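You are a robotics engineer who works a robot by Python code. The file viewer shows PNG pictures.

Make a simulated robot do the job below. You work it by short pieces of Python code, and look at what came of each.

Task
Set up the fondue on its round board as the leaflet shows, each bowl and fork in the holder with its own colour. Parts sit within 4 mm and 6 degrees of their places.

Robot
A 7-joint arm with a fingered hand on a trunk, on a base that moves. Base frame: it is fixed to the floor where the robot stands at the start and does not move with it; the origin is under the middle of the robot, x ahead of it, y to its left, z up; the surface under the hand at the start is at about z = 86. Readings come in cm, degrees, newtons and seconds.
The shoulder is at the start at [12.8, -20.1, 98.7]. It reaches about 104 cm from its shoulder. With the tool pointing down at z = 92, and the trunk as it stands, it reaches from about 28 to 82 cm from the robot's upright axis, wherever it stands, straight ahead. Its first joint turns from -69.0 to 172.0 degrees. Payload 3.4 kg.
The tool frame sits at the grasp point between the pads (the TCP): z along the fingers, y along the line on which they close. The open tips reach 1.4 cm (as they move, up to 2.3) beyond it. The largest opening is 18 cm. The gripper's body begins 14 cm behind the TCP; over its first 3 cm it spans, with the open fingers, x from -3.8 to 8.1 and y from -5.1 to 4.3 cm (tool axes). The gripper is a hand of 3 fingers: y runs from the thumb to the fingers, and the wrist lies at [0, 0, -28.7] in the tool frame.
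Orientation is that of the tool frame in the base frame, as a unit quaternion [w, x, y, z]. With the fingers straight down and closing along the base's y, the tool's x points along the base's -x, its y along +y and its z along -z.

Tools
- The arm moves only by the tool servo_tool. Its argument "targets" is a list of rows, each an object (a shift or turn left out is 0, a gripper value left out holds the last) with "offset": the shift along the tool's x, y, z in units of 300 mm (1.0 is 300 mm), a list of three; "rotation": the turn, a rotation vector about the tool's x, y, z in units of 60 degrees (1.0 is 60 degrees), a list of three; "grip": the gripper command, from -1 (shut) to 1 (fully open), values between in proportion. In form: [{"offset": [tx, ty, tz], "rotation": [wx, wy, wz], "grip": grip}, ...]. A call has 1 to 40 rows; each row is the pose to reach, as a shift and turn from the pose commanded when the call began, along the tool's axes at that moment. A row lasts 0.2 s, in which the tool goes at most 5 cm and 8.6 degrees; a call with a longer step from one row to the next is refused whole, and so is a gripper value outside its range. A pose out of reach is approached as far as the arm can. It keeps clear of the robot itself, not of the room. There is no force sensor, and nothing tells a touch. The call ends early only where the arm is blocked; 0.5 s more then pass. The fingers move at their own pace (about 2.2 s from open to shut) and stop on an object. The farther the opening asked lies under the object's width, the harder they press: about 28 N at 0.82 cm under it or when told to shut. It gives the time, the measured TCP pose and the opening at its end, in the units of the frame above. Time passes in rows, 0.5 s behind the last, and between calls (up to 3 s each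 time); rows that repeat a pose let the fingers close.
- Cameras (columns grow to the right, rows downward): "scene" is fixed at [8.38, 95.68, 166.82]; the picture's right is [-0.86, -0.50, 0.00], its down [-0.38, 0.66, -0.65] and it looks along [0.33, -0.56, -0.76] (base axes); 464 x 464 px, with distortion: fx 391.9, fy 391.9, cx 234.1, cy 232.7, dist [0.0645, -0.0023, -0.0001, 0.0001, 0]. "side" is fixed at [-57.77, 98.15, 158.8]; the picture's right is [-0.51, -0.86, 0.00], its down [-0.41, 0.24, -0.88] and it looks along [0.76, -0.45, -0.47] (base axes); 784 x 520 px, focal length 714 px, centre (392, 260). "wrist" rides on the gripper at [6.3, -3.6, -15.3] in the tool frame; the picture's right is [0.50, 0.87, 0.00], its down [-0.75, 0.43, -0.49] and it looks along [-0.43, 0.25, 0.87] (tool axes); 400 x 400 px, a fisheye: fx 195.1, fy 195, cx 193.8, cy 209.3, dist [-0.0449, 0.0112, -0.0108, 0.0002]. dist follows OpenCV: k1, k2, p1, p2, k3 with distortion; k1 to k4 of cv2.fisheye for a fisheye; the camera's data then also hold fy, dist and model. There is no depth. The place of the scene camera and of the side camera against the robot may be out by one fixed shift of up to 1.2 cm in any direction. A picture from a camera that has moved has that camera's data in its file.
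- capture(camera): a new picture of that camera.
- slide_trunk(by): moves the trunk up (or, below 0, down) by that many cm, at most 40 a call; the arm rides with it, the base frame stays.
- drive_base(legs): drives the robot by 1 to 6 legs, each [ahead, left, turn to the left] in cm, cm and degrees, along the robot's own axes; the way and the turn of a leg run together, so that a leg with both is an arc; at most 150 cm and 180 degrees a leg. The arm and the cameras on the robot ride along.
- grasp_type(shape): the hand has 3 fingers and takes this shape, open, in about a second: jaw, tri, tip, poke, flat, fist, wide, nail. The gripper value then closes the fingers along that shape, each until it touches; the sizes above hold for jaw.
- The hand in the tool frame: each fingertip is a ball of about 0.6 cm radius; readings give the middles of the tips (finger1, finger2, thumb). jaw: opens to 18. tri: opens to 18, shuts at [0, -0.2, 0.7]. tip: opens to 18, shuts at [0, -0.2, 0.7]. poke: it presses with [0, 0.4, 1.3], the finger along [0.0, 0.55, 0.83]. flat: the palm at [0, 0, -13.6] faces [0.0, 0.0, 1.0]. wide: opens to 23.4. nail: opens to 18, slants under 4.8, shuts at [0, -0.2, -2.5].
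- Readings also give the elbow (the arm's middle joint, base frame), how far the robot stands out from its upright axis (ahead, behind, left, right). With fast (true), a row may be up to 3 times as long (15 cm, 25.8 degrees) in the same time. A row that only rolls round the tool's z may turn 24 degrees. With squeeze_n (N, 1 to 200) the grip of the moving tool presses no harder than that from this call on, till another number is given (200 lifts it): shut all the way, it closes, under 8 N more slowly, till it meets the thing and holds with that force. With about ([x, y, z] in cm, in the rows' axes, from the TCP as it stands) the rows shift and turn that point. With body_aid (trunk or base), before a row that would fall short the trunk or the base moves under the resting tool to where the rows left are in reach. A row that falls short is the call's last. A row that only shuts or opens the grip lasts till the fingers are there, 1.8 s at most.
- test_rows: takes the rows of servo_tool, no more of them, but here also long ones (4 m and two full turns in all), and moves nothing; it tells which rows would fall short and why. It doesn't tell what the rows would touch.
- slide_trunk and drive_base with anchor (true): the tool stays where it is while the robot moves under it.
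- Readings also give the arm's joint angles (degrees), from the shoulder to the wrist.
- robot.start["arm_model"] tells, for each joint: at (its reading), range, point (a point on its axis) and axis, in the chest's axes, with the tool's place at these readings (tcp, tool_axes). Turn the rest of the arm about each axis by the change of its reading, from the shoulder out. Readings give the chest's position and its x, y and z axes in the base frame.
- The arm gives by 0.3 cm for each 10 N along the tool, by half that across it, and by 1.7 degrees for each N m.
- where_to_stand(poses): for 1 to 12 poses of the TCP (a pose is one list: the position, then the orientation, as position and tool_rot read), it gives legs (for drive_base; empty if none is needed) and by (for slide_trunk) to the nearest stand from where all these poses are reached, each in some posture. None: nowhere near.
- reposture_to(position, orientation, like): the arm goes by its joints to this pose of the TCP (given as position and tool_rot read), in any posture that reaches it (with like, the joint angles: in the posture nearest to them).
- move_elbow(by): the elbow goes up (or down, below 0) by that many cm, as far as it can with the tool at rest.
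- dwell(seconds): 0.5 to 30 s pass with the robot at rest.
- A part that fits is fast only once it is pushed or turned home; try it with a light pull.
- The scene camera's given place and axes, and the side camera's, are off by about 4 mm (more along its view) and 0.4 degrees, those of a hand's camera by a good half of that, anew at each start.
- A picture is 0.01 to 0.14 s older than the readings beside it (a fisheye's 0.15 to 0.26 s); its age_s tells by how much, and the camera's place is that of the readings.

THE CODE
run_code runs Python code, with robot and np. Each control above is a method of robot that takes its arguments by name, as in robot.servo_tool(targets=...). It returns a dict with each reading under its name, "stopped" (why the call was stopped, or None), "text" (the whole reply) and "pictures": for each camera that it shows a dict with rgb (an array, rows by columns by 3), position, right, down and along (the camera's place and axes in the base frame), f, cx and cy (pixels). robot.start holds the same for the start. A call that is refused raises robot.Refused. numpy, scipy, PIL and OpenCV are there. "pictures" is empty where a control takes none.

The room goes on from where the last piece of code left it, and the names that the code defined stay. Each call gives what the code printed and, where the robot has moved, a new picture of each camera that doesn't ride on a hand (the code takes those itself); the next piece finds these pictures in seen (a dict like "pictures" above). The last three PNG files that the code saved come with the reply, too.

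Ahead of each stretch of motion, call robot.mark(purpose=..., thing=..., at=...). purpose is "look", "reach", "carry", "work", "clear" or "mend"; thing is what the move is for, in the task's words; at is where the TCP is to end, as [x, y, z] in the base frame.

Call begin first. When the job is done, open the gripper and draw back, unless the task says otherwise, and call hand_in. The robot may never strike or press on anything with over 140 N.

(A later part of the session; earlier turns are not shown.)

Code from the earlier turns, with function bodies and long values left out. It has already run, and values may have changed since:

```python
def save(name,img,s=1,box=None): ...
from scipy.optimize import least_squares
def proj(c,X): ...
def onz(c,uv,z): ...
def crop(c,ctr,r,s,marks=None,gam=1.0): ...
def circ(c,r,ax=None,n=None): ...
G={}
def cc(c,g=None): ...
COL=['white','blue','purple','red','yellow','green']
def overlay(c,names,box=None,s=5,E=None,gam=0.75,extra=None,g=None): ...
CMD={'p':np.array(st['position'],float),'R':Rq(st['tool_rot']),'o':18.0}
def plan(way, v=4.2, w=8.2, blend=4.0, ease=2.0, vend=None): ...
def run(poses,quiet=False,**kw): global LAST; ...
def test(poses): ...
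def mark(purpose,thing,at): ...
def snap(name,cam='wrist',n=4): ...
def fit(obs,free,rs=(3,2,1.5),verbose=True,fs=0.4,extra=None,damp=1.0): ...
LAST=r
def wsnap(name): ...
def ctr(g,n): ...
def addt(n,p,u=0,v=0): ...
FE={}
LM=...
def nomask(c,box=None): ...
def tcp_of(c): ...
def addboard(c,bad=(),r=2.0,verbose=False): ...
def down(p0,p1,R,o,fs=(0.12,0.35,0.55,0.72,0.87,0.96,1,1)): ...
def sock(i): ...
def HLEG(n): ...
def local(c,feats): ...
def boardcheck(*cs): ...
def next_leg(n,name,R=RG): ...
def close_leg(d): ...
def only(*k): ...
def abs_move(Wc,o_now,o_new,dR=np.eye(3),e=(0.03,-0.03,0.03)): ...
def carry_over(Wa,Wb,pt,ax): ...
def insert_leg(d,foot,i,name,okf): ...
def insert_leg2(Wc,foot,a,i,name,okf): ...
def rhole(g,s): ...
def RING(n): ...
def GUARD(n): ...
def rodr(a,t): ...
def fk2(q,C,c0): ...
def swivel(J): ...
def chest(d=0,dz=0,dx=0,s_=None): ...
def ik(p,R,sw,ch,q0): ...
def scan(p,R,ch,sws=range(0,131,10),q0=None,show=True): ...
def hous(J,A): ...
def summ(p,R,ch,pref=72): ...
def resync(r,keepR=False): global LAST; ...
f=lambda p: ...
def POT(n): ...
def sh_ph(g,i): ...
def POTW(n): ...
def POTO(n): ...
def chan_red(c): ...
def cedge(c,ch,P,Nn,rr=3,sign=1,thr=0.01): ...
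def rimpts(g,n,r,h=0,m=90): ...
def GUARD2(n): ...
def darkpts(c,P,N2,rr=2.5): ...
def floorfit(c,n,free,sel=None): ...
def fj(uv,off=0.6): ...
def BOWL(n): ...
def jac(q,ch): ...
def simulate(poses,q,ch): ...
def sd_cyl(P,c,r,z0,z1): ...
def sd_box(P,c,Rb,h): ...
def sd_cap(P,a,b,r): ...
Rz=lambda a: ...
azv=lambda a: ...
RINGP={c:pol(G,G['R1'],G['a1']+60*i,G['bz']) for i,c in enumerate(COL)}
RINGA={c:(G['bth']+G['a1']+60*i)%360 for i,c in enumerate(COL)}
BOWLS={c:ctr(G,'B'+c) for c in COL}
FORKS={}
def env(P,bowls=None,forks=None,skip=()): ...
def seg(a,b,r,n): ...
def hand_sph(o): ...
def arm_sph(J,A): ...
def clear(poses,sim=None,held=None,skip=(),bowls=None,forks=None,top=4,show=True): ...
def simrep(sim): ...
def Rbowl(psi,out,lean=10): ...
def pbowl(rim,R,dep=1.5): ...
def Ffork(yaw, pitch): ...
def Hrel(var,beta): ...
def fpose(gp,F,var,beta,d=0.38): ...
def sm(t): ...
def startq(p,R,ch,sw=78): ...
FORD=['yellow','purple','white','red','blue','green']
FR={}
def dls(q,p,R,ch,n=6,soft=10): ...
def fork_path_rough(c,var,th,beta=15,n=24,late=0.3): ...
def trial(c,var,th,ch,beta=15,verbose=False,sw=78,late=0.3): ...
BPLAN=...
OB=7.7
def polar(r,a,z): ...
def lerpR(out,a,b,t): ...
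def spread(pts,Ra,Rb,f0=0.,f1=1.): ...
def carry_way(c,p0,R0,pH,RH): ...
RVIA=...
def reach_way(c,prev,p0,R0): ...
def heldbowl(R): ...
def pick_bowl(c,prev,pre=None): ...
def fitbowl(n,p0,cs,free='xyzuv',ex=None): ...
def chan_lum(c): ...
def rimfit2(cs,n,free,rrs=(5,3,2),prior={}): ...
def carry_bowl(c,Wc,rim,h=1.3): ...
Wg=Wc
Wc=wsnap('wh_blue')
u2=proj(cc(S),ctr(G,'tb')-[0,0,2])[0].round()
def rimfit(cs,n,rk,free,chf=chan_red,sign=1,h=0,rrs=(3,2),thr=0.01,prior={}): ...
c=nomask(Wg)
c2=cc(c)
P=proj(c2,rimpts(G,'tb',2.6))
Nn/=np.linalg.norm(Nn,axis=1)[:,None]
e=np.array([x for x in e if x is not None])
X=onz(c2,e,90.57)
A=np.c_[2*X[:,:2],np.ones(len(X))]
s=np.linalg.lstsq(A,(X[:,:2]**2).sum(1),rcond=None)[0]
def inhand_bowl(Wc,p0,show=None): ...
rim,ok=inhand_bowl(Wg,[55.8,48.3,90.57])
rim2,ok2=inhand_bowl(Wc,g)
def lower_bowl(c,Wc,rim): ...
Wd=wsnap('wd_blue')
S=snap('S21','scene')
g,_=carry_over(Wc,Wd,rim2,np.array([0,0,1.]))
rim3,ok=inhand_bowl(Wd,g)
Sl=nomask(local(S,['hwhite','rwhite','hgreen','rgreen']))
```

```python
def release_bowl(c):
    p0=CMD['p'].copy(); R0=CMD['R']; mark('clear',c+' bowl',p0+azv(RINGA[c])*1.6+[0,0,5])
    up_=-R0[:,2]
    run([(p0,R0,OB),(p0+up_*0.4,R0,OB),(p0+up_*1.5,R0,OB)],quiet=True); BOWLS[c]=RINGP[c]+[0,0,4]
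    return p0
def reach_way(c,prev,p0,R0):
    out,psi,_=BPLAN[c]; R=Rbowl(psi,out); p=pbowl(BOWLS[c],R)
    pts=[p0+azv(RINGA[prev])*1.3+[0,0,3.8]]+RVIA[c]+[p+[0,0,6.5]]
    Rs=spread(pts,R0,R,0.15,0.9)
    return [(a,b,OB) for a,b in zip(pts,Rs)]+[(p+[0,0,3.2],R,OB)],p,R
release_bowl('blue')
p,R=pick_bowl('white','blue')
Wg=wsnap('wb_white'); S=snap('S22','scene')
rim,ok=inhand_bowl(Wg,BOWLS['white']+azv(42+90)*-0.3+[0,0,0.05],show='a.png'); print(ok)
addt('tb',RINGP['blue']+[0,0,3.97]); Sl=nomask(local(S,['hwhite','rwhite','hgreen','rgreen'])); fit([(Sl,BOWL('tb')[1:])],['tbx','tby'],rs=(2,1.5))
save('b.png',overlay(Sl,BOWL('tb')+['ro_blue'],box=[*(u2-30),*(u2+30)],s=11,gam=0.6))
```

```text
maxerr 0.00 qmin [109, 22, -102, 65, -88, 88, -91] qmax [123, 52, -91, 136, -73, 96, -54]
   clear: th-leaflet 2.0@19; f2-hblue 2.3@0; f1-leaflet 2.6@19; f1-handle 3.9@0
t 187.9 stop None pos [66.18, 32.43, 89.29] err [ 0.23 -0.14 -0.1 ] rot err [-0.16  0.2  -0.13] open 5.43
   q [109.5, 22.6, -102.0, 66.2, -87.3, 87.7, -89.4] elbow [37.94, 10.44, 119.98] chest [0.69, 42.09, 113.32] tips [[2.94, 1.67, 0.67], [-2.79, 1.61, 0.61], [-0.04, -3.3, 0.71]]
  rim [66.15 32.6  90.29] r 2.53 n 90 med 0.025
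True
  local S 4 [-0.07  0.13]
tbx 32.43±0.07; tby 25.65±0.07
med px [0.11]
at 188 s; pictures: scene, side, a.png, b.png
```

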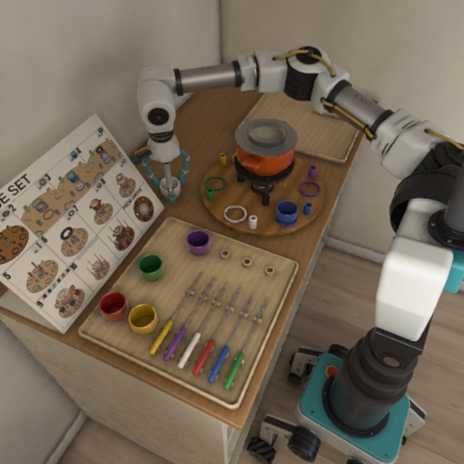

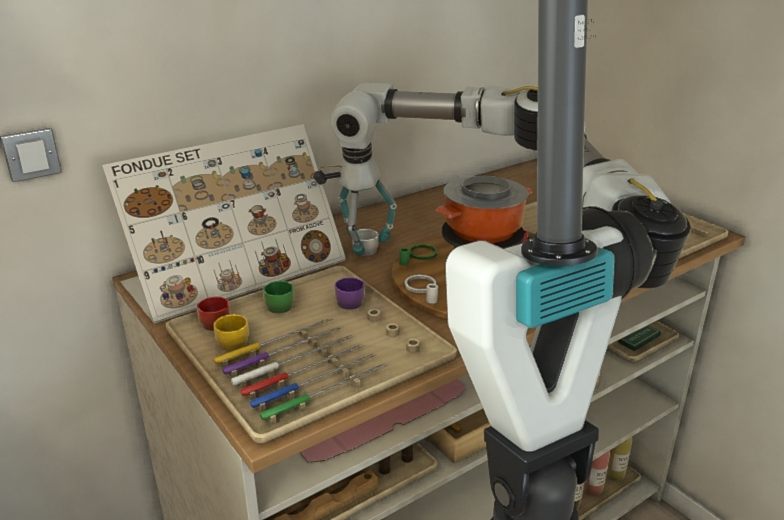

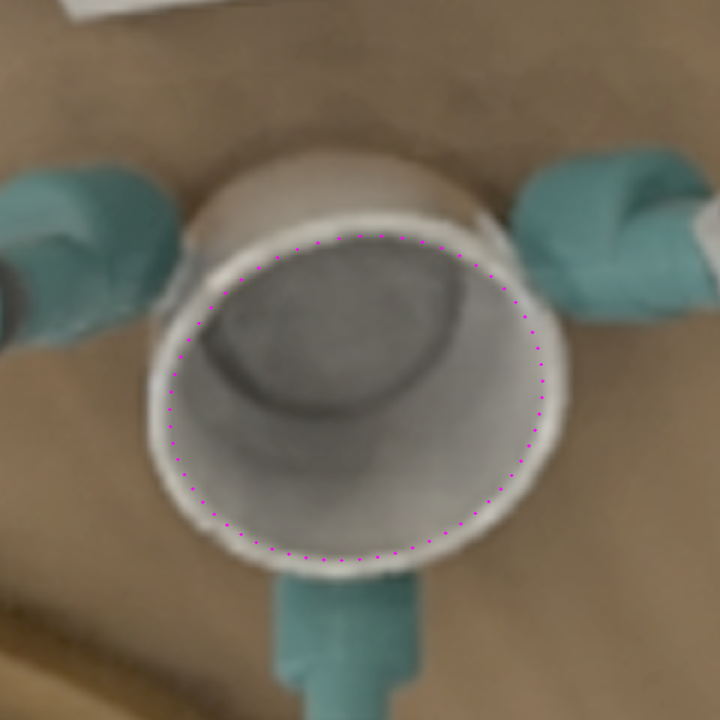

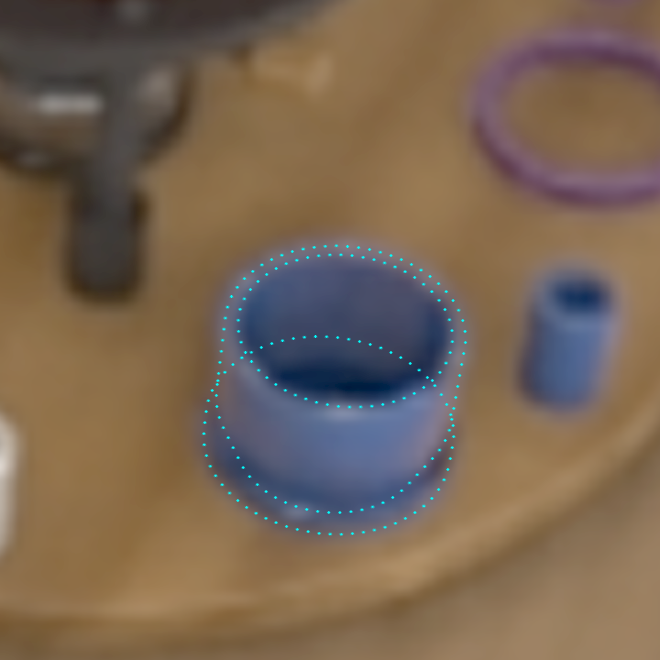

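```python
def vis_feats(Wc,c,bad=()):
    # board features that lie in the picture and are not covered by bowls
    fe=[]
    for k in COL:
        if np.linalg.norm(BOWLS[k][:2]-RINGP[k][:2])>1 and k!=c: fe.append('r'+k)
        fe+=['h'+k,'hi'+k]
    c2=cc(Wc); out=[]
    for f in fe:
        X=FE[f][1](G); uv=proj(c2,X)[0]
        if np.hypot(uv[0]-194,uv[1]-209)>185 or uv[1]>345 or f in bad: continue
        P=X+np.outer(np.linspace(0.05,1,40),c2['position']-X); e=env(P,bowls=dict(BOWLS,**({c:tcp_of(Wc)[0]+[0,0,0.8]} if c else {})))
        if min(e[k].min() for k in e if k in('stand','pot','guard','handle','legs') or k[0]=='b' and k not in('back','board'))<(2.5 if f[0]=='r' else 0.8): continue
        out.append(f)
    return out
def place_bowl(c,Wg,rim):
    carry_bowl(c,Wg,rim)
    Wc=wsnap('wh_'+c); fe=vis_feats(Wc,c); print(fe); addboard(Wc,only(*fe),r=2.5)
    g,_=carry_over(Wg,Wc,rim,np.array([0,0,1.])); rim2,ok=inhand_bowl(Wc,g); print('  in hand',(rim2-g).round(2),'off ring',(rim2-RINGP[c]).round(2))
    save('a.png',Wc['rgb'],2)
    assert ok and np.linalg.norm(rim2-g)<0.2 and len(LM[Wc['id']])>=3
    lower_bowl(c,Wc,rim2)
    Wd=wsnap('wd_'+c); addboard(Wd,only(*vis_feats(Wd,c)),r=2.5)
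    g,_=carry_over(Wc,Wd,rim2,np.array([0,0,1.])); rim3,ok=inhand_bowl(Wd,g); print('  final',(rim3-RINGP[c]).round(2))
    addt('tb',rim3); S=snap('Sp'+c,'scene'); u2=proj(cc(S),rim3-[0,0,2])[0].round()
    save('b.png',np.hstack([overlay(Wd,BOWL('tb')+['ro_'+c],box=[130,125,260,255],s=6,gam=0.6),overlay(S,BOWL('tb')+['ro_'+c],box=[*(u2-30),*(u2+30)],s=13,gam=0.6)]))
rim,ok=inhand_bowl(Wg,[66.15,32.6,90.18]); assert ok
place_bowl('white',Wg,rim)
```

```text
rim [66.14 32.53 90.18] r 2.55 n 90 med 0.025
   maxerr 0.01 qmin [110, 22, -102, 65, -87, 88, -91] qmax [119, 35, -99, 104, -75, 99, -19]
   clear: held-hwhite 2.2@12; f2-handle 2.4@14; f2-hwhite 2.5@14; th-leaflet 2.6@0
t 191.3 stop None pos [44.95, 31.65, 92.02] err [ 0.08 -0.    0.06] rot err [-0.1   0.28 -0.04] open 5.41
   q [116.5, 34.0, -102.8, 102.9, -78.7, 94.5, -19.0] elbow [33.8, 3.29, 123.6] chest [0.6, 42.03, 113.52] tips [[2.83, 1.57, 0.68], [-2.79, 1.61, 0.61], [-0.04, -3.3, 0.71]]
['hwhite', 'hiwhite', 'hiblue', 'hyellow', 'hiyellow', 'rgreen', 'hgreen', 'higreen']
wh_white 8 rms 0.39 [0.04, 0.03, 0.08, -0.04, 0.01, -0.07] tcp [45.09 31.62 92.07] cmd [44.87 31.65 91.96]
  rim [45.09 31.57 92.91] r 2.56 n 90 med 0.019
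  in hand [-0.03 -0.    0.  ] off ring [ 0.15 -0.01  5.32]
  shift [-0.02  0.01 -1.44]
t 192.8 stop None pos [44.95, 31.65, 90.88] err [ 0.11 -0.01  0.36] rot err [ 0.02  0.28 -0.04] open 5.41
   q [115.5, 34.0, -103.2, 103.2, -79.7, 93.5, -18.7] elbow [34.49, 3.36, 122.85] chest [0.49, 42.08, 113.44] tips [[2.82, 1.73, 0.69], [-2.79, 1.61, 0.61], [0.05, -3.18, 0.67]]
wd_white 8 rms 0.21 [0.03, 0.01, -0.13, -0.09, -0.04, -0.01] tcp [45.   31.63 90.75] cmd [44.84 31.66 90.52]
  rim [44.96 31.53 91.59] r 2.55 n 90 med 0.016
  final [ 0.01 -0.05  3.99]
at 193 s; pictures: scene, side, a.png, b.png
```

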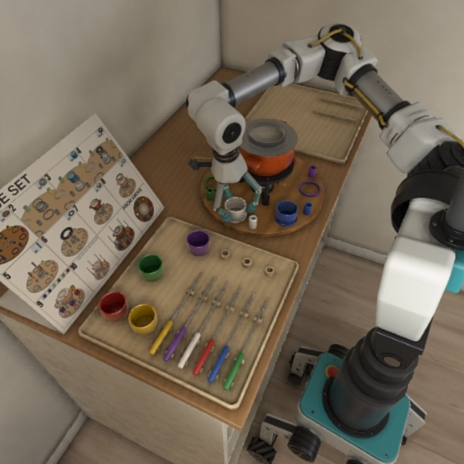

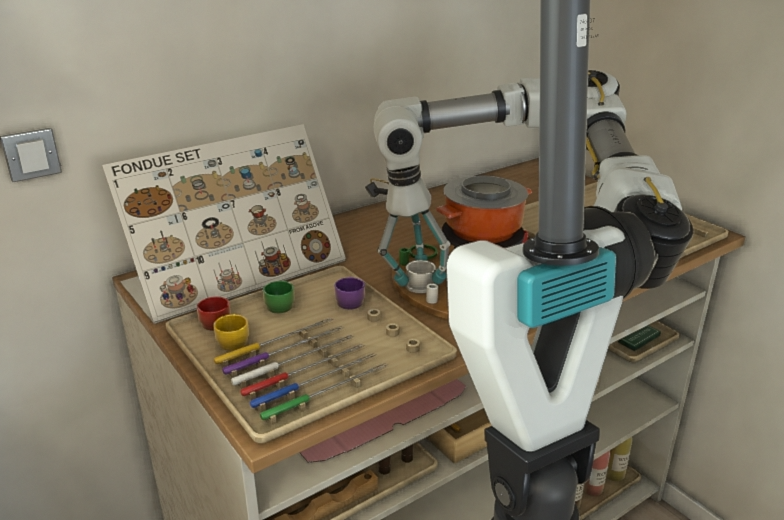

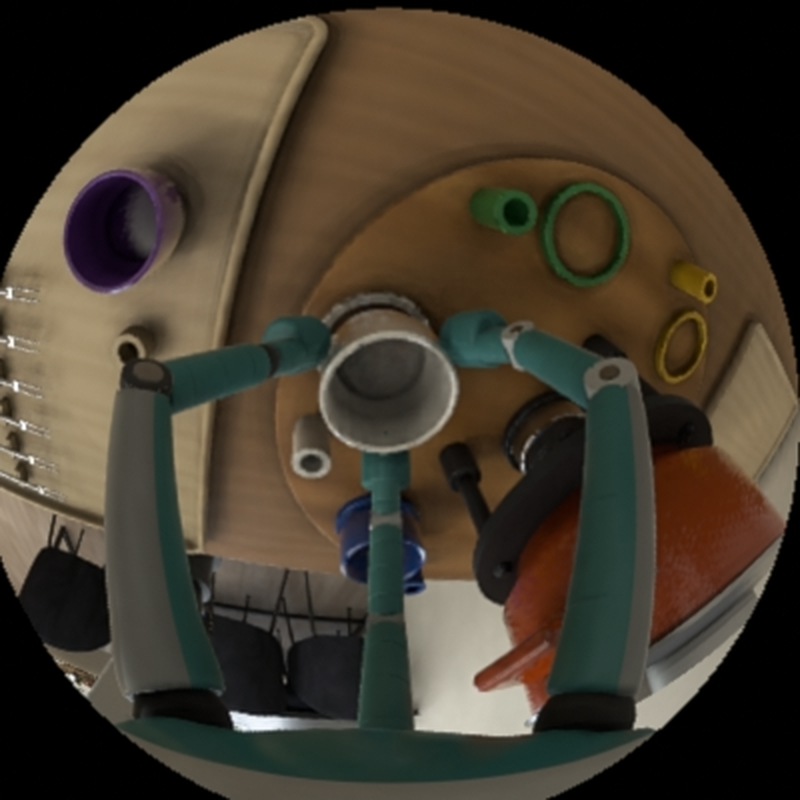

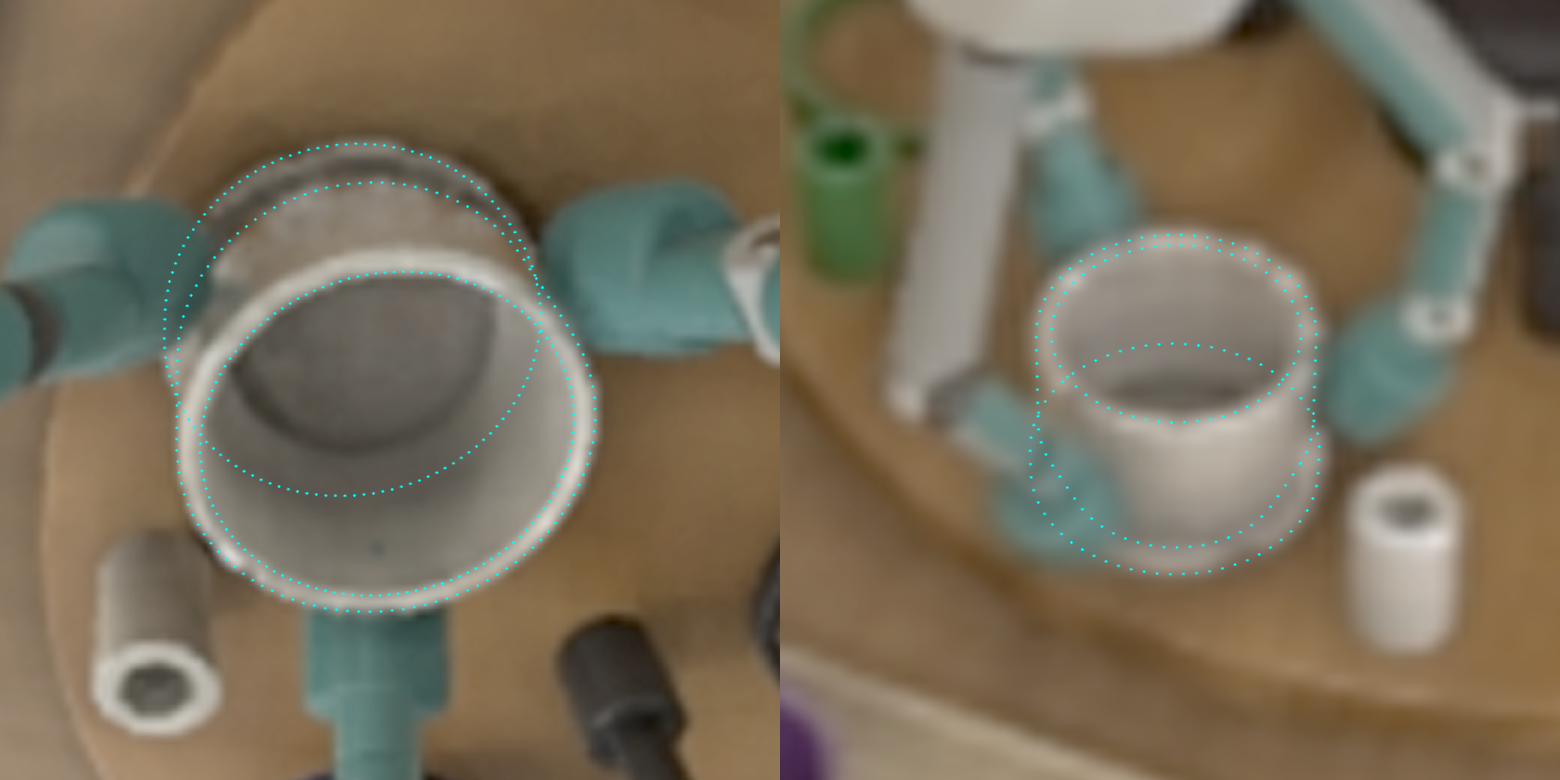

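```python
for c in FORD: FORKS[c]=(FR[c][0]*[1,1,0]+[0,0,87.88],FR[c][2]*[1,1,0]+[0,0,87.88])
bw={k:v for k,v in BOWLS.items() if k!='yellow'}
for dep in (1.5,1.3):
  for ob in (7.7,7.2):
    print(dep,ob,[(psi,clear([(pbowl(BOWLS['yellow'],Rbowl(psi,'f1'),dep)+[0,0,dz],Rbowl(psi,'f1'),ob) for dz in (0,3)],bowls=bw,skip=('counter',),show=False,top=2)[1]) for psi in (-35,-25,-15,-5)])
```

```text
1.5 7.7 [(-35, 'f2-fyellow 0.8@0; th-bred 1.9@0'), (-25, 'f2-fyellow 0.8@0; th-bred 2.8@0'), (-15, 'f2-fyellow 0.8@0; f1-bred 2.3@0'), (-5, 'f2-fyellow 0.9@0; f1-bred 1.4@0')]
1.5 7.2 [(-35, 'f2-fyellow 0.9@0; th-bred 1.9@0'), (-25, 'f2-fyellow 0.9@0; th-bred 2.7@0'), (-15, 'f2-fyellow 0.9@0; f1-bred 2.3@0'), (-5, 'f2-fyellow 1.1@0; f1-bred 1.4@0')]
1.3 7.7 [(-35, 'f2-fyellow 1.0@0; th-bred 1.9@0'), (-25, 'f2-fyellow 0.9@0; th-bred 2.8@0'), (-15, 'f2-fyellow 0.9@0; f1-bred 2.3@0'), (-5, 'f2-fyellow 1.1@0; f1-bred 1.4@0')]
1.3 7.2 [(-35, 'f2-fyellow 1.1@0; th-bred 1.9@0'), (-25, 'f2-fyellow 1.0@0; th-bred 2.8@0'), (-15, 'f2-fyellow 1.1@0; f1-bred 2.3@0'), (-5, 'f2-fyellow 1.2@0; f1-bred 1.4@0')]
at 193 s; pictures: none, as the robot has not moved
```

```python
def pick_bowl(c,prev,dz0=0.0,mmin=1.2):
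    w,p,R=reach_way(c,prev,CMD['p'],CMD['R'])
    p=p-[0.12,-0.06,0.03-dz0]
    ps=plan(w[:-1]+[(p+[0,0,2.2],R,OB)],blend=4,ease=1.6)
    ps+=[(p+[0,0,dz],R,OB) for dz in (1.5,0.8,0.3,0.05,0)]
    sim=simulate(ps,LAST['joint angles'],chest()); simrep(sim)
    m,_=clear(ps,sim,bowls={k:v for k,v in BOWLS.items() if k not in(c,prev)},skip=[(f,k) for f in('f1','f2','th') for k in('board','counter')]); assert m>mmin and test(ps)
    mark('reach',c+' bowl',p); run(ps,quiet=True)
    run([(p,R,0.0)]*2,squeeze_n=7.5)
    Wg=wsnap('wb_'+c); rim,ok=inhand_bowl(Wg,BOWLS[c]+[0,0,0.04]); print(ok)
    addt('tb',rim); save('a.png',overlay(Wg,BOWL('tb'),box=[100,110,290,260],s=5,gam=0.6))
    return Wg,rim,ok
BPLAN['yellow']=('f1',-17,-4.7)
release_bowl('white')
Wg,rim,ok=pick_bowl('yellow','white',0.2,0.8)
```

```text
maxerr 0.00 qmin [107, -10, -102, 58, -78, 83, -18] qmax [118, 33, -95, 103, -66, 97, -6]
   clear: f2-fyellow 0.9@17; f2-hwhite 2.2@0; f1-bred 2.5@13; f2-handle 2.6@0
t 200.4 stop None pos [46.19, 69.61, 90.18] err [ 0.14 -0.04  0.23] rot err [-0.15  0.   -0.08] open 5.38
   q [107.7, -9.8, -98.4, 59.6, -67.7, 82.2, -5.7] elbow [38.99, 31.85, 119.17] chest [0.59, 42.38, 113.43] tips [[2.81, 1.66, 0.68], [-2.91, 1.7, 0.72], [0.01, -3.19, 0.69]]
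  rim [45.77 69.64 90.58] r 2.59 n 90 med 0.015
True
at 200 s; pictures: scene, side, a.png
```

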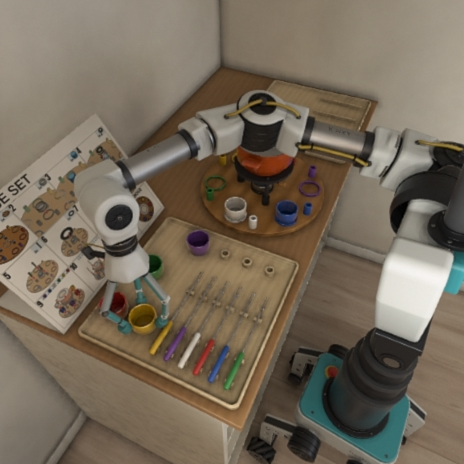

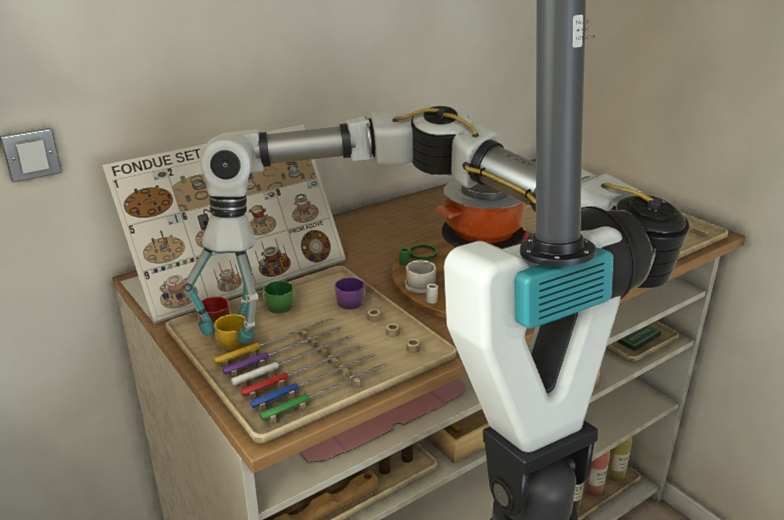

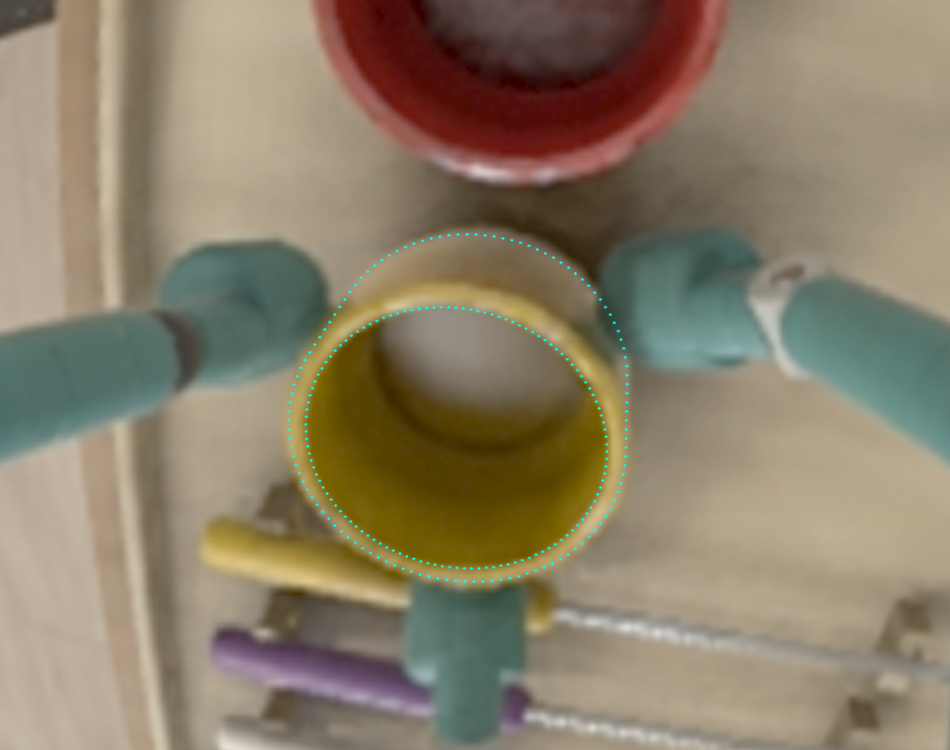

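```python
assert ok
Wyb=Wg
place_bowl('yellow',Wg,rim)
```

```text
maxerr 0.00 qmin [108, -10, -100, 48, -75, 82, -75] qmax [113, 54, -95, 73, -65, 105, -6]
   clear: f2-fyellow 1.7@0; held-bred 1.8@0; held-hyellow 2.0@25; held-fyellow 2.1@0
t 206.2 stop None pos [55.86, 10.06, 92.45] err [0.37 0.06 0.06] rot err [-0.19 -0.06 -0.01] open 5.46
   q [111.4, 53.6, -100.0, 73.2, -74.9, 98.7, -65.4] elbow [27.03, -6.94, 117.84] chest [0.76, 41.82, 112.89] tips [[2.81, 1.66, 0.68], [-2.92, 1.75, 0.69], [-0.01, -3.19, 0.65]]
['hpurple', 'hipurple', 'rred', 'hred', 'hired', 'hyellow', 'hiyellow', 'rgreen', 'hgreen', 'higreen']
wh_yellow 9 rms 0.45 [0.02, -0.09, -0.1, -0.03, -0.0, -0.08] tcp [55.83  9.97 92.34] cmd [55.49 10.   92.39]
  rim [55.51  9.88 92.75] r 2.61 n 90 med 0.028
  in hand [ 0.06 -0.04  0.  ] off ring [ 0.35 -0.05  5.16]
  shift [-0.11  0.05 -1.44]
t 207.9 stop None pos [55.34, 9.99, 91.15] err [-0.04 -0.06  0.2 ] rot err [-0.19 -0.06 -0.01] open 5.46
   q [110.4, 54.3, -100.1, 74.4, -75.3, 97.5, -65.2] elbow [26.6, -7.37, 117.49] chest [0.74, 41.83, 112.89] tips [[2.81, 1.66, 0.68], [-2.92, 1.75, 0.69], [-0.01, -3.19, 0.65]]
wd_yellow 9 rms 0.39 [0.05, -0.08, -0.02, 0.0, 0.0, -0.04] tcp [55.45  9.96 91.12] cmd [55.38 10.05 90.95]
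  rim [55.12  9.87 91.53] r 2.6 n 90 med 0.029
  final [-0.03 -0.06  3.93]
at 208 s; pictures: scene, side, a.png, b.png
```

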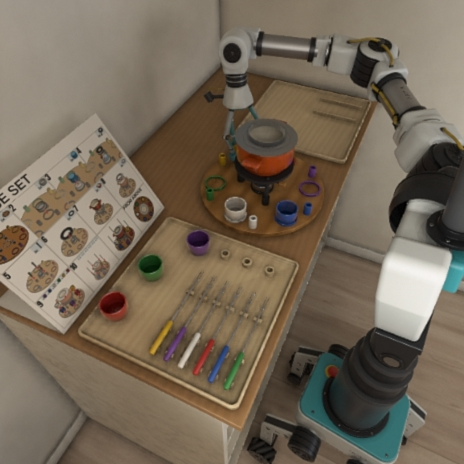

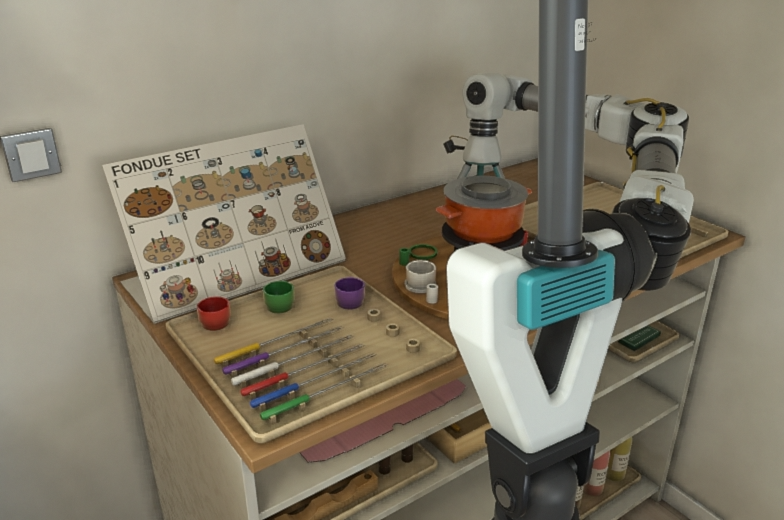

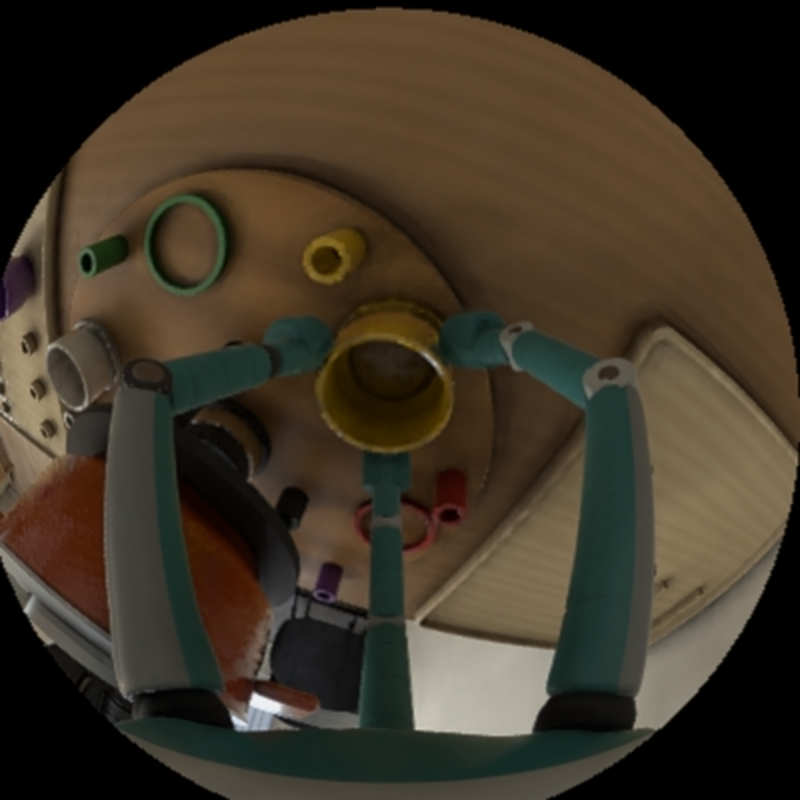

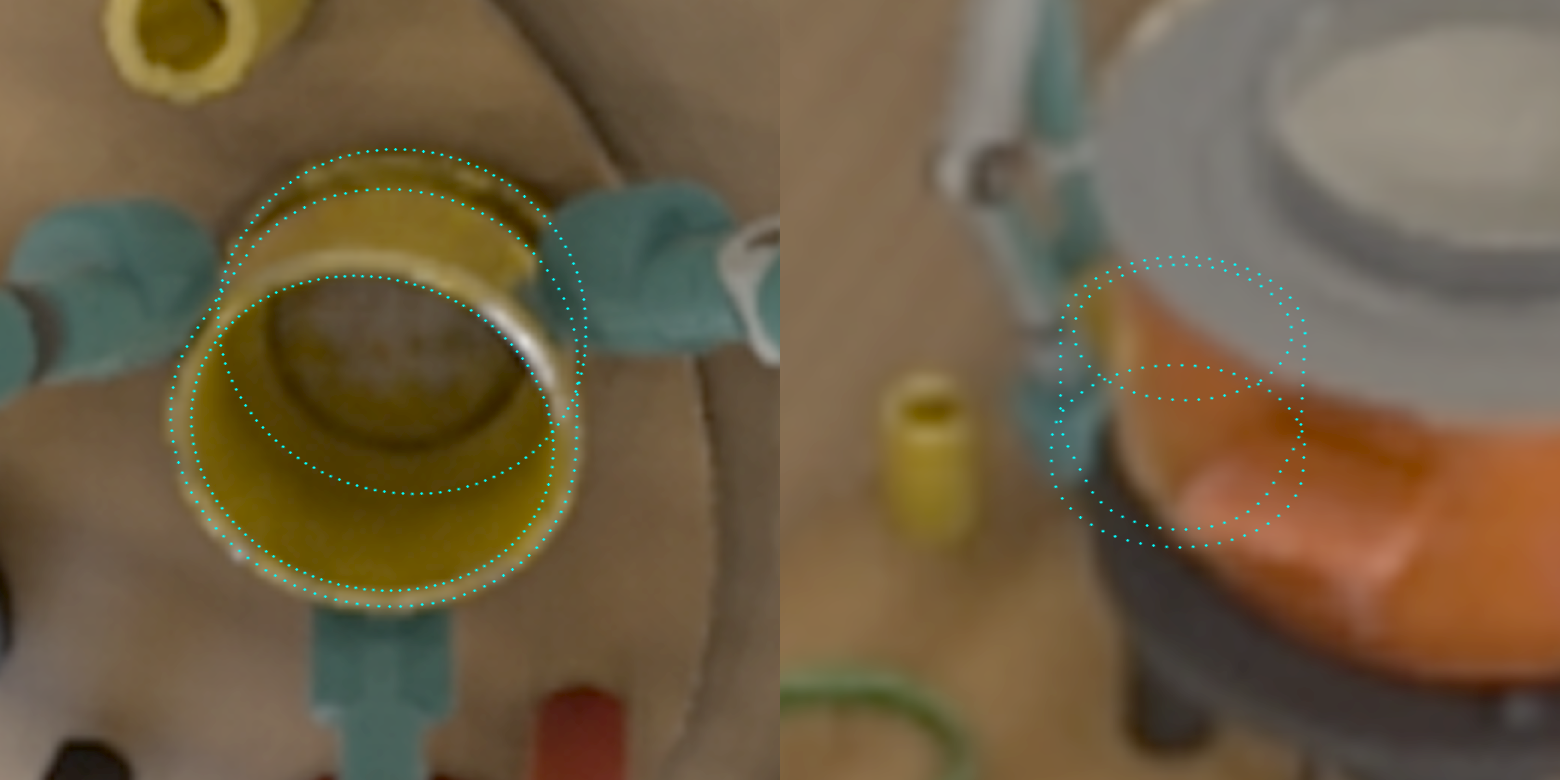

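```python
BPLAN['red']=('f1',-68,-64.7)
release_bowl('yellow')
Wg,rim,ok=pick_bowl('red','yellow',-0.05)
```

```text
maxerr 0.00 qmin [109, -12, -103, 49, -75, 76, -73] qmax [114, 53, -97, 71, -66, 105, 39]
   clear: f1-bgreen 2.3@24; th-hyellow 2.6@0; f2-handle 3.5@0; th-leaflet 3.6@24
t 216.7 stop None pos [53.52, 70.35, 89.73] err [ 0.22 -0.04  0.01] rot err [-0.08 -0.27  0.24] open 5.33
   q [109.9, -10.8, -102.4, 53.4, -68.8, 76.0, 39.3] elbow [39.08, 32.61, 119.87] chest [0.83, 42.27, 113.06] tips [[2.89, 1.69, 0.73], [-2.86, 1.68, 0.62], [0.03, -3.09, 0.8]]
  rim [53.29 70.31 90.6 ] r 2.58 n 88 med 0.023
True
at 217 s; pictures: scene, side, a.png
```

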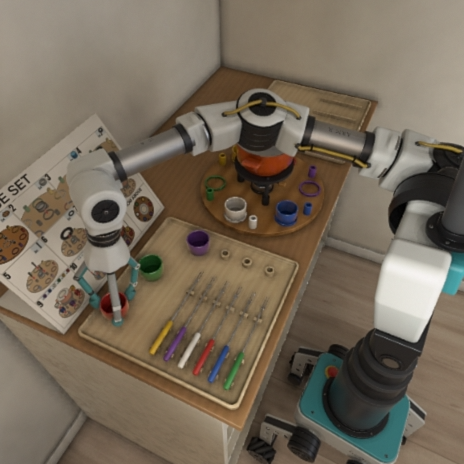

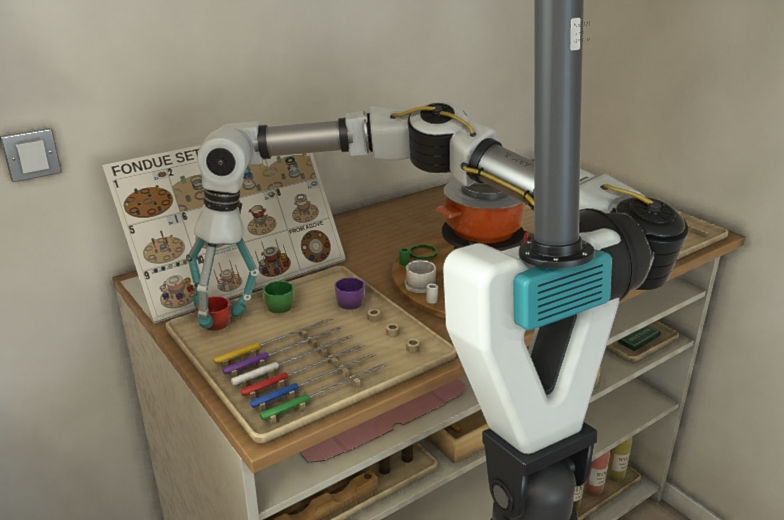

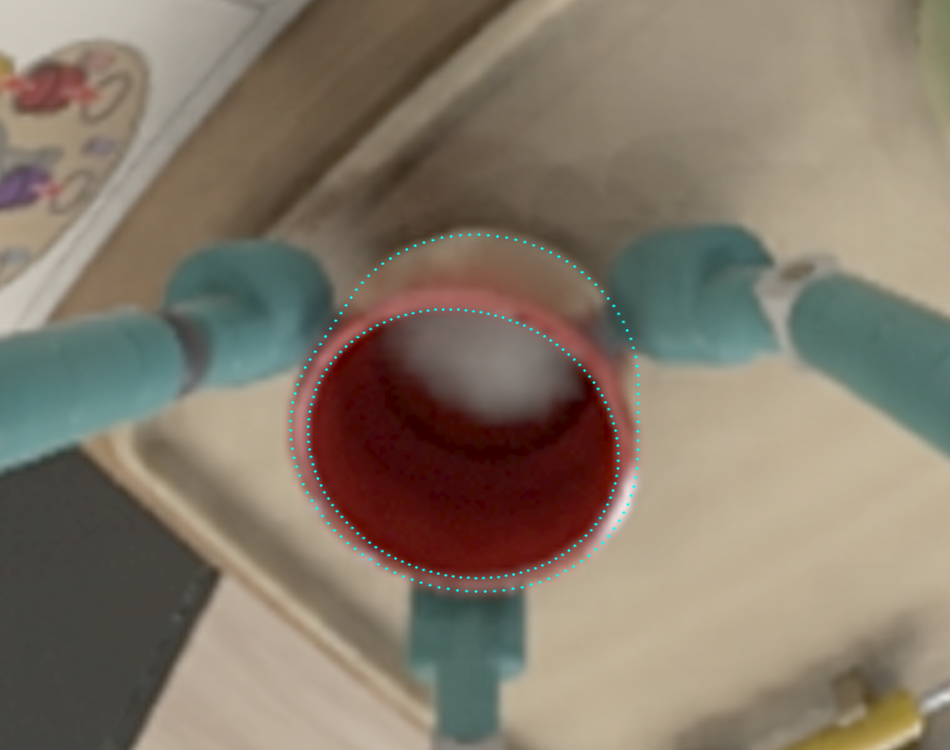

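```python
assert ok
Wrb=Wg
place_bowl('red',Wg,rim)
```

```text
maxerr 0.00 qmin [110, -11, -115, 52, -76, 76, -10] qmax [141, 83, -92, 102, -61, 113, 41]
   clear: held-hred 2.2@29; th-handle 2.3@31; th-hred 2.4@31; held-guard 2.8@17
t 223.5 stop None pos [42.82, 4.05, 91.97] err [0.   0.06 0.01] rot err [0.17 0.09 0.14] open 5.33
   q [113.0, 82.0, -97.6, 102.0, -77.5, 92.8, -4.7] elbow [10.18, -15.44, 115.04] chest [0.41, 41.57, 113.42] tips [[2.89, 1.69, 0.73], [-2.77, 1.78, 0.69], [0.03, -3.09, 0.8]]
['hblue', 'hiblue', 'rpurple', 'hpurple', 'hipurple', 'hred', 'hired', 'hiyellow']
wh_red 7 rms 0.26 [0.06, -0.13, 0.08, -0.03, 0.0, -0.04] tcp [42.86  3.9  92.02] cmd [42.82  3.99 91.96]
  rim [42.6   3.9  92.87] r 2.61 n 90 med 0.032
  in hand [-0.05 -0.06  0.  ] off ring [-0.06 -0.14  5.27]
  shift [-0.    0.08 -1.44]
t 224.9 stop None pos [42.85, 4.08, 90.73] err [0.03 0.01 0.21] rot err [0.17 0.09 0.14] open 5.34
   q [111.8, 82.2, -98.0, 102.2, -78.0, 91.3, -5.0] elbow [9.93, -15.56, 114.66] chest [0.39, 41.6, 113.43] tips [[2.8, 1.72, 0.77], [-2.93, 1.74, 0.72], [0.03, -3.09, 0.8]]
wd_red 7 rms 0.35 [0.05, -0.01, -0.07, -0.06, -0.0, -0.02] tcp [42.88  3.96 90.66] cmd [42.82  4.07 90.52]
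  rim [42.62  4.03 91.51] r 2.61 n 90 med 0.028
  final [-0.04 -0.02  3.92]
at 225 s; pictures: scene, side, a.png, b.png
```

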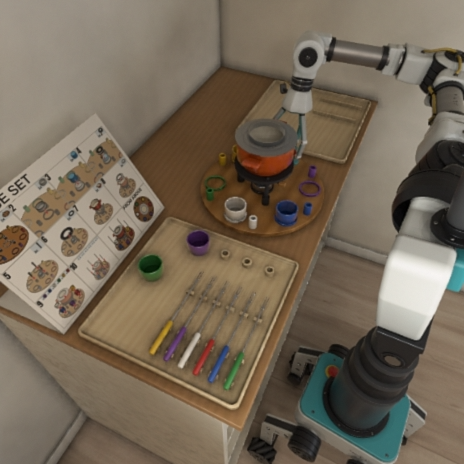

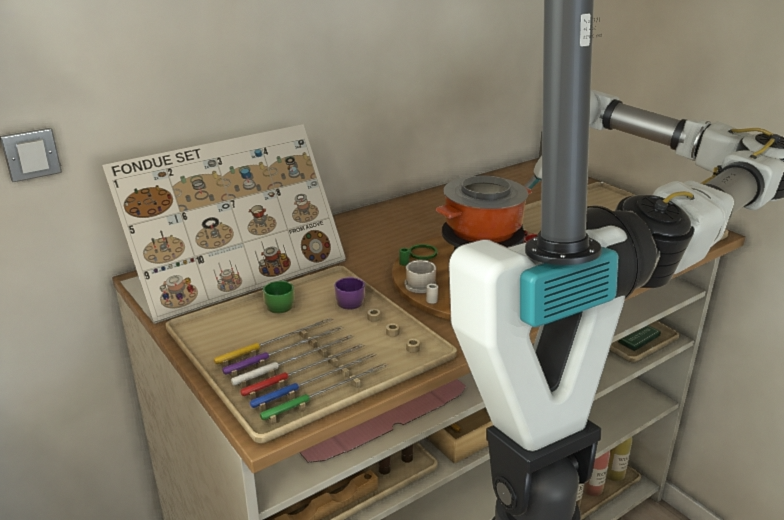

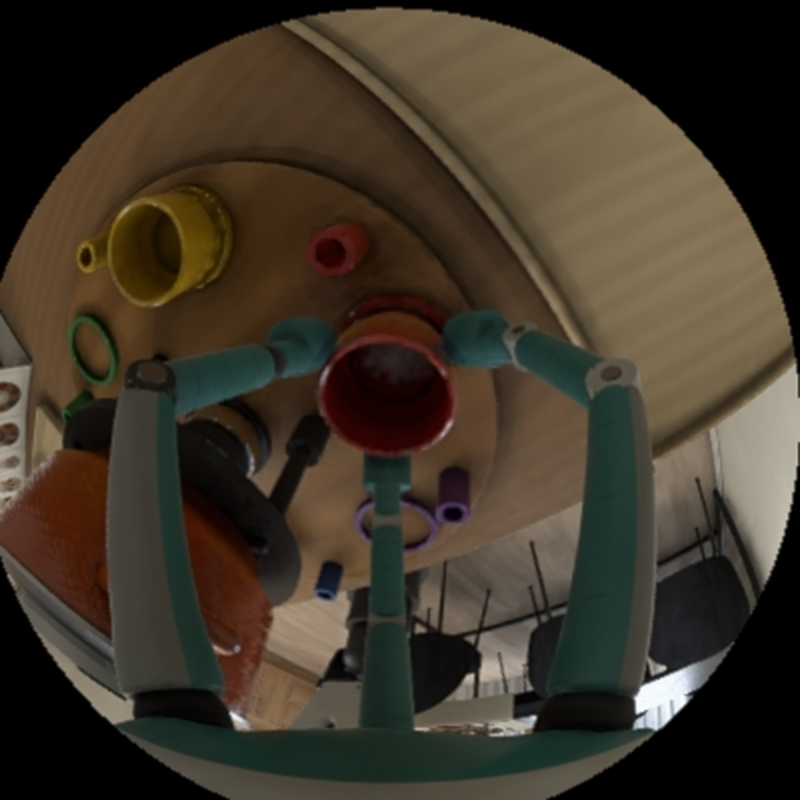

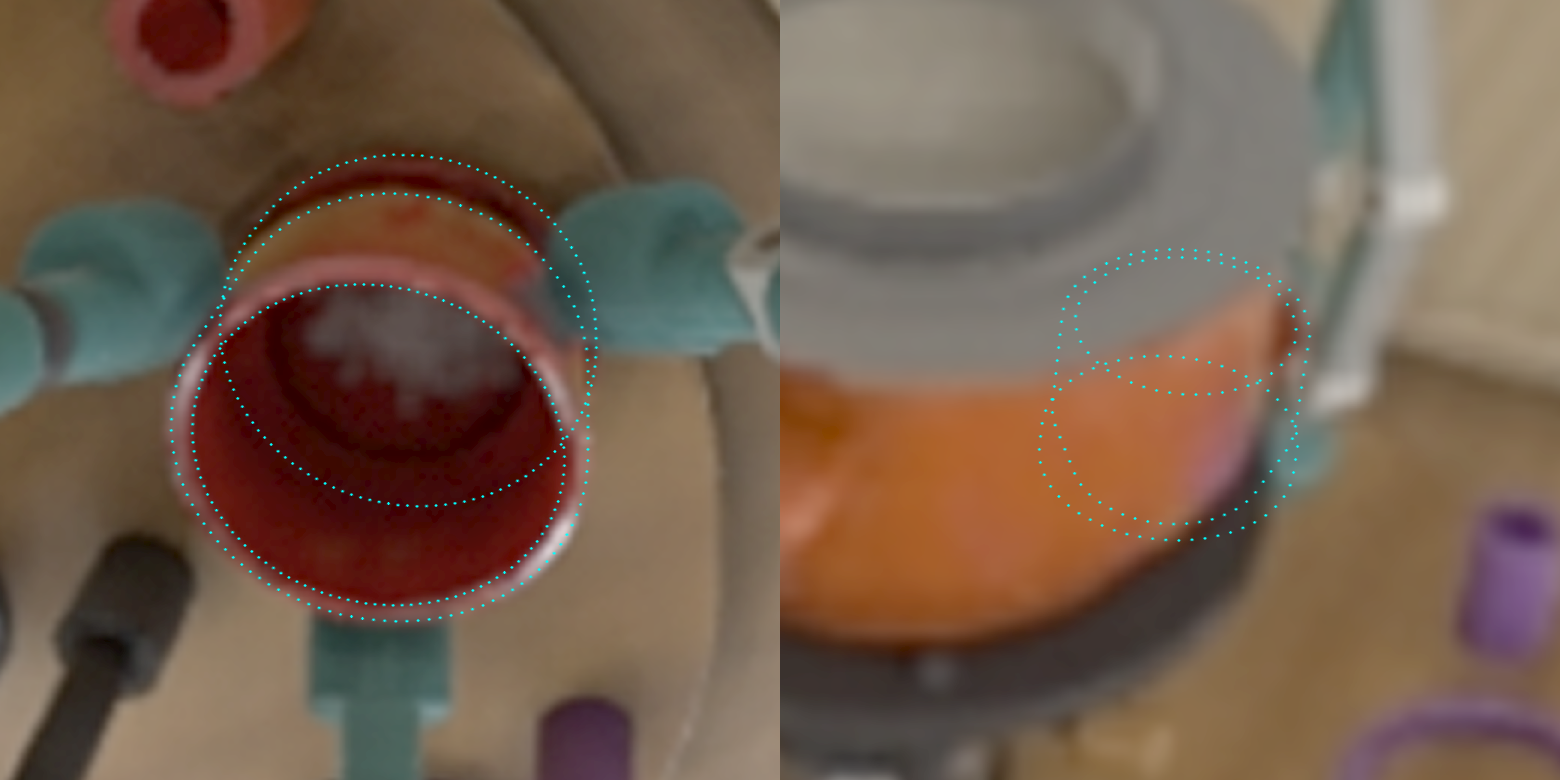

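```python
BPLAN['green']=('th',-66,-64.7)
RVIA['green']=[polar(19,265,107.5),np.array([44.,8,112.2]),np.array([49.,36,111.5])]
release_bowl('red')
Wg,rim,ok=pick_bowl('green','red',-0.05)
```

```text
maxerr 0.01 qmin [112, -8, -112, 48, -77, 91, -8] qmax [137, 82, -90, 101, -56, 113, 30]
   clear: th-hred 2.3@0; th-handle 2.5@0; f1-guard 3.5@11; f2-stand 3.8@0
t 234.8 stop None pos [53.18, 57.99, 89.83] err [ 0.18 -0.14  0.13] rot err [ 0.15 -0.02  0.08] open 5.48
   q [110.0, -5.8, -106.1, 51.5, -64.9, 92.8, 30.2] elbow [39.37, 28.93, 120.21] chest [0.59, 42.27, 113.21] tips [[2.75, 1.77, 0.67], [-2.88, 1.72, 0.72], [0.02, -3.22, 0.66]]
  rim [52.79 58.08 90.59] r 2.6 n 81 med 0.026
True
at 235 s; pictures: scene, side, a.png
```

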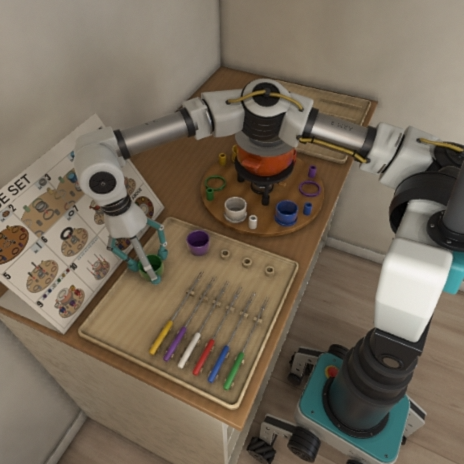

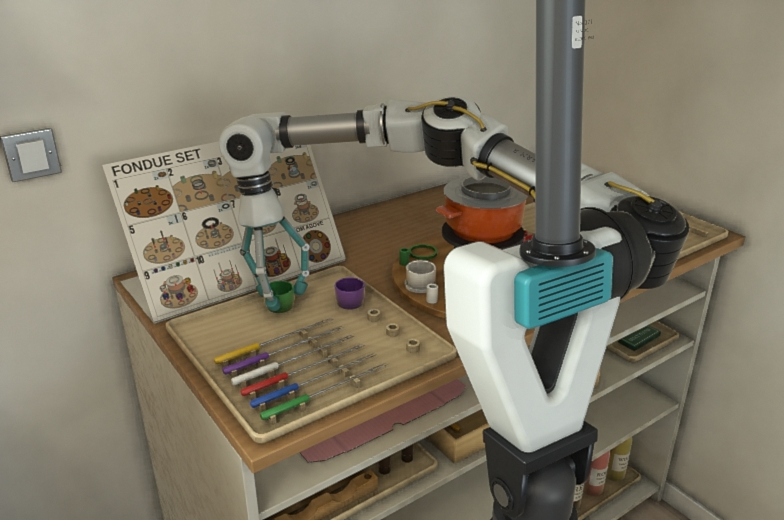

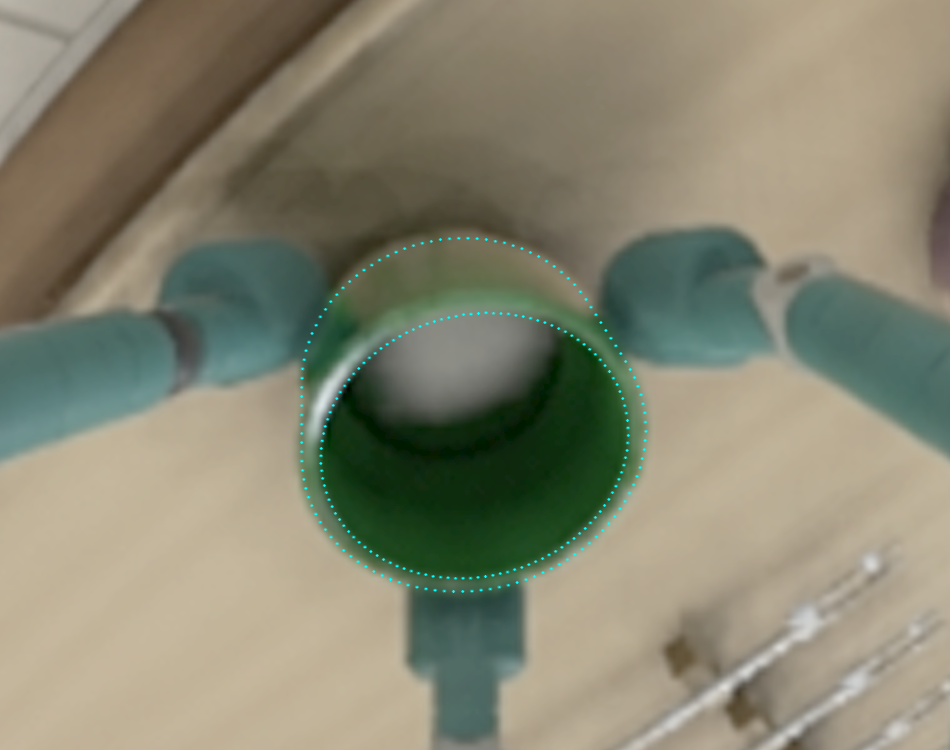

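```python
assert ok
Wgb=Wg
place_bowl('green',Wg,rim)
```

```text
maxerr 0.00 qmin [110, -6, -109, 50, -72, 93, 9] qmax [118, 36, -104, 74, -63, 101, 30]
   clear: held-hgreen 2.5@15; f2-hgreen 2.6@16; f2-stand 3.8@16; held-legs 3.9@16
t 238.6 stop None pos [56.72, 23.58, 92.1] err [ 0.14 -0.06  0.04] rot err [-0.28  0.08 -0.11] open 5.36
   q [116.2, 34.9, -109.6, 74.1, -71.9, 95.7, 10.7] elbow [34.06, 2.82, 122.11] chest [0.78, 41.9, 113.15] tips [[2.77, 1.56, 0.64], [-2.9, 1.56, 0.74], [-0.02, -3.22, 0.71]]
['hiwhite', 'hred', 'hired', 'hyellow', 'hiyellow', 'hgreen', 'higreen']
wh_green 7 rms 0.33 [0.08, -0.09, 0.08, -0.05, -0.05, -0.07] tcp [56.76 23.45 92.16] cmd [56.58 23.64 92.06]
  rim [56.5  23.58 92.91] r 2.61 n 90 med 0.028
  in hand [0.07 0.03 0.  ] off ring [ 0.2  -0.13  5.32]
  shift [-0.12 -0.03 -1.44]
t 240.3 stop None pos [56.39, 23.49, 90.8] err [-0.07 -0.13  0.18] rot err [-0.28  0.08 -0.11] open 5.45
   q [115.3, 35.4, -109.7, 75.0, -72.4, 94.6, 11.2] elbow [33.9, 2.39, 121.97] chest [0.58, 42.04, 113.09] tips [[2.66, 1.67, 0.63], [-2.9, 1.56, 0.74], [-0.06, -3.21, 0.68]]
wd_green 7 rms 0.31 [0.08, -0.01, -0.11, -0.06, -0.02, -0.01] tcp [56.51 23.51 90.71] cmd [56.46 23.62 90.62]
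  rim [56.26 23.72 91.46] r 2.62 n 90 med 0.023
  final [-0.04  0.01  3.87]
at 240 s; pictures: scene, side, a.png, b.png
```

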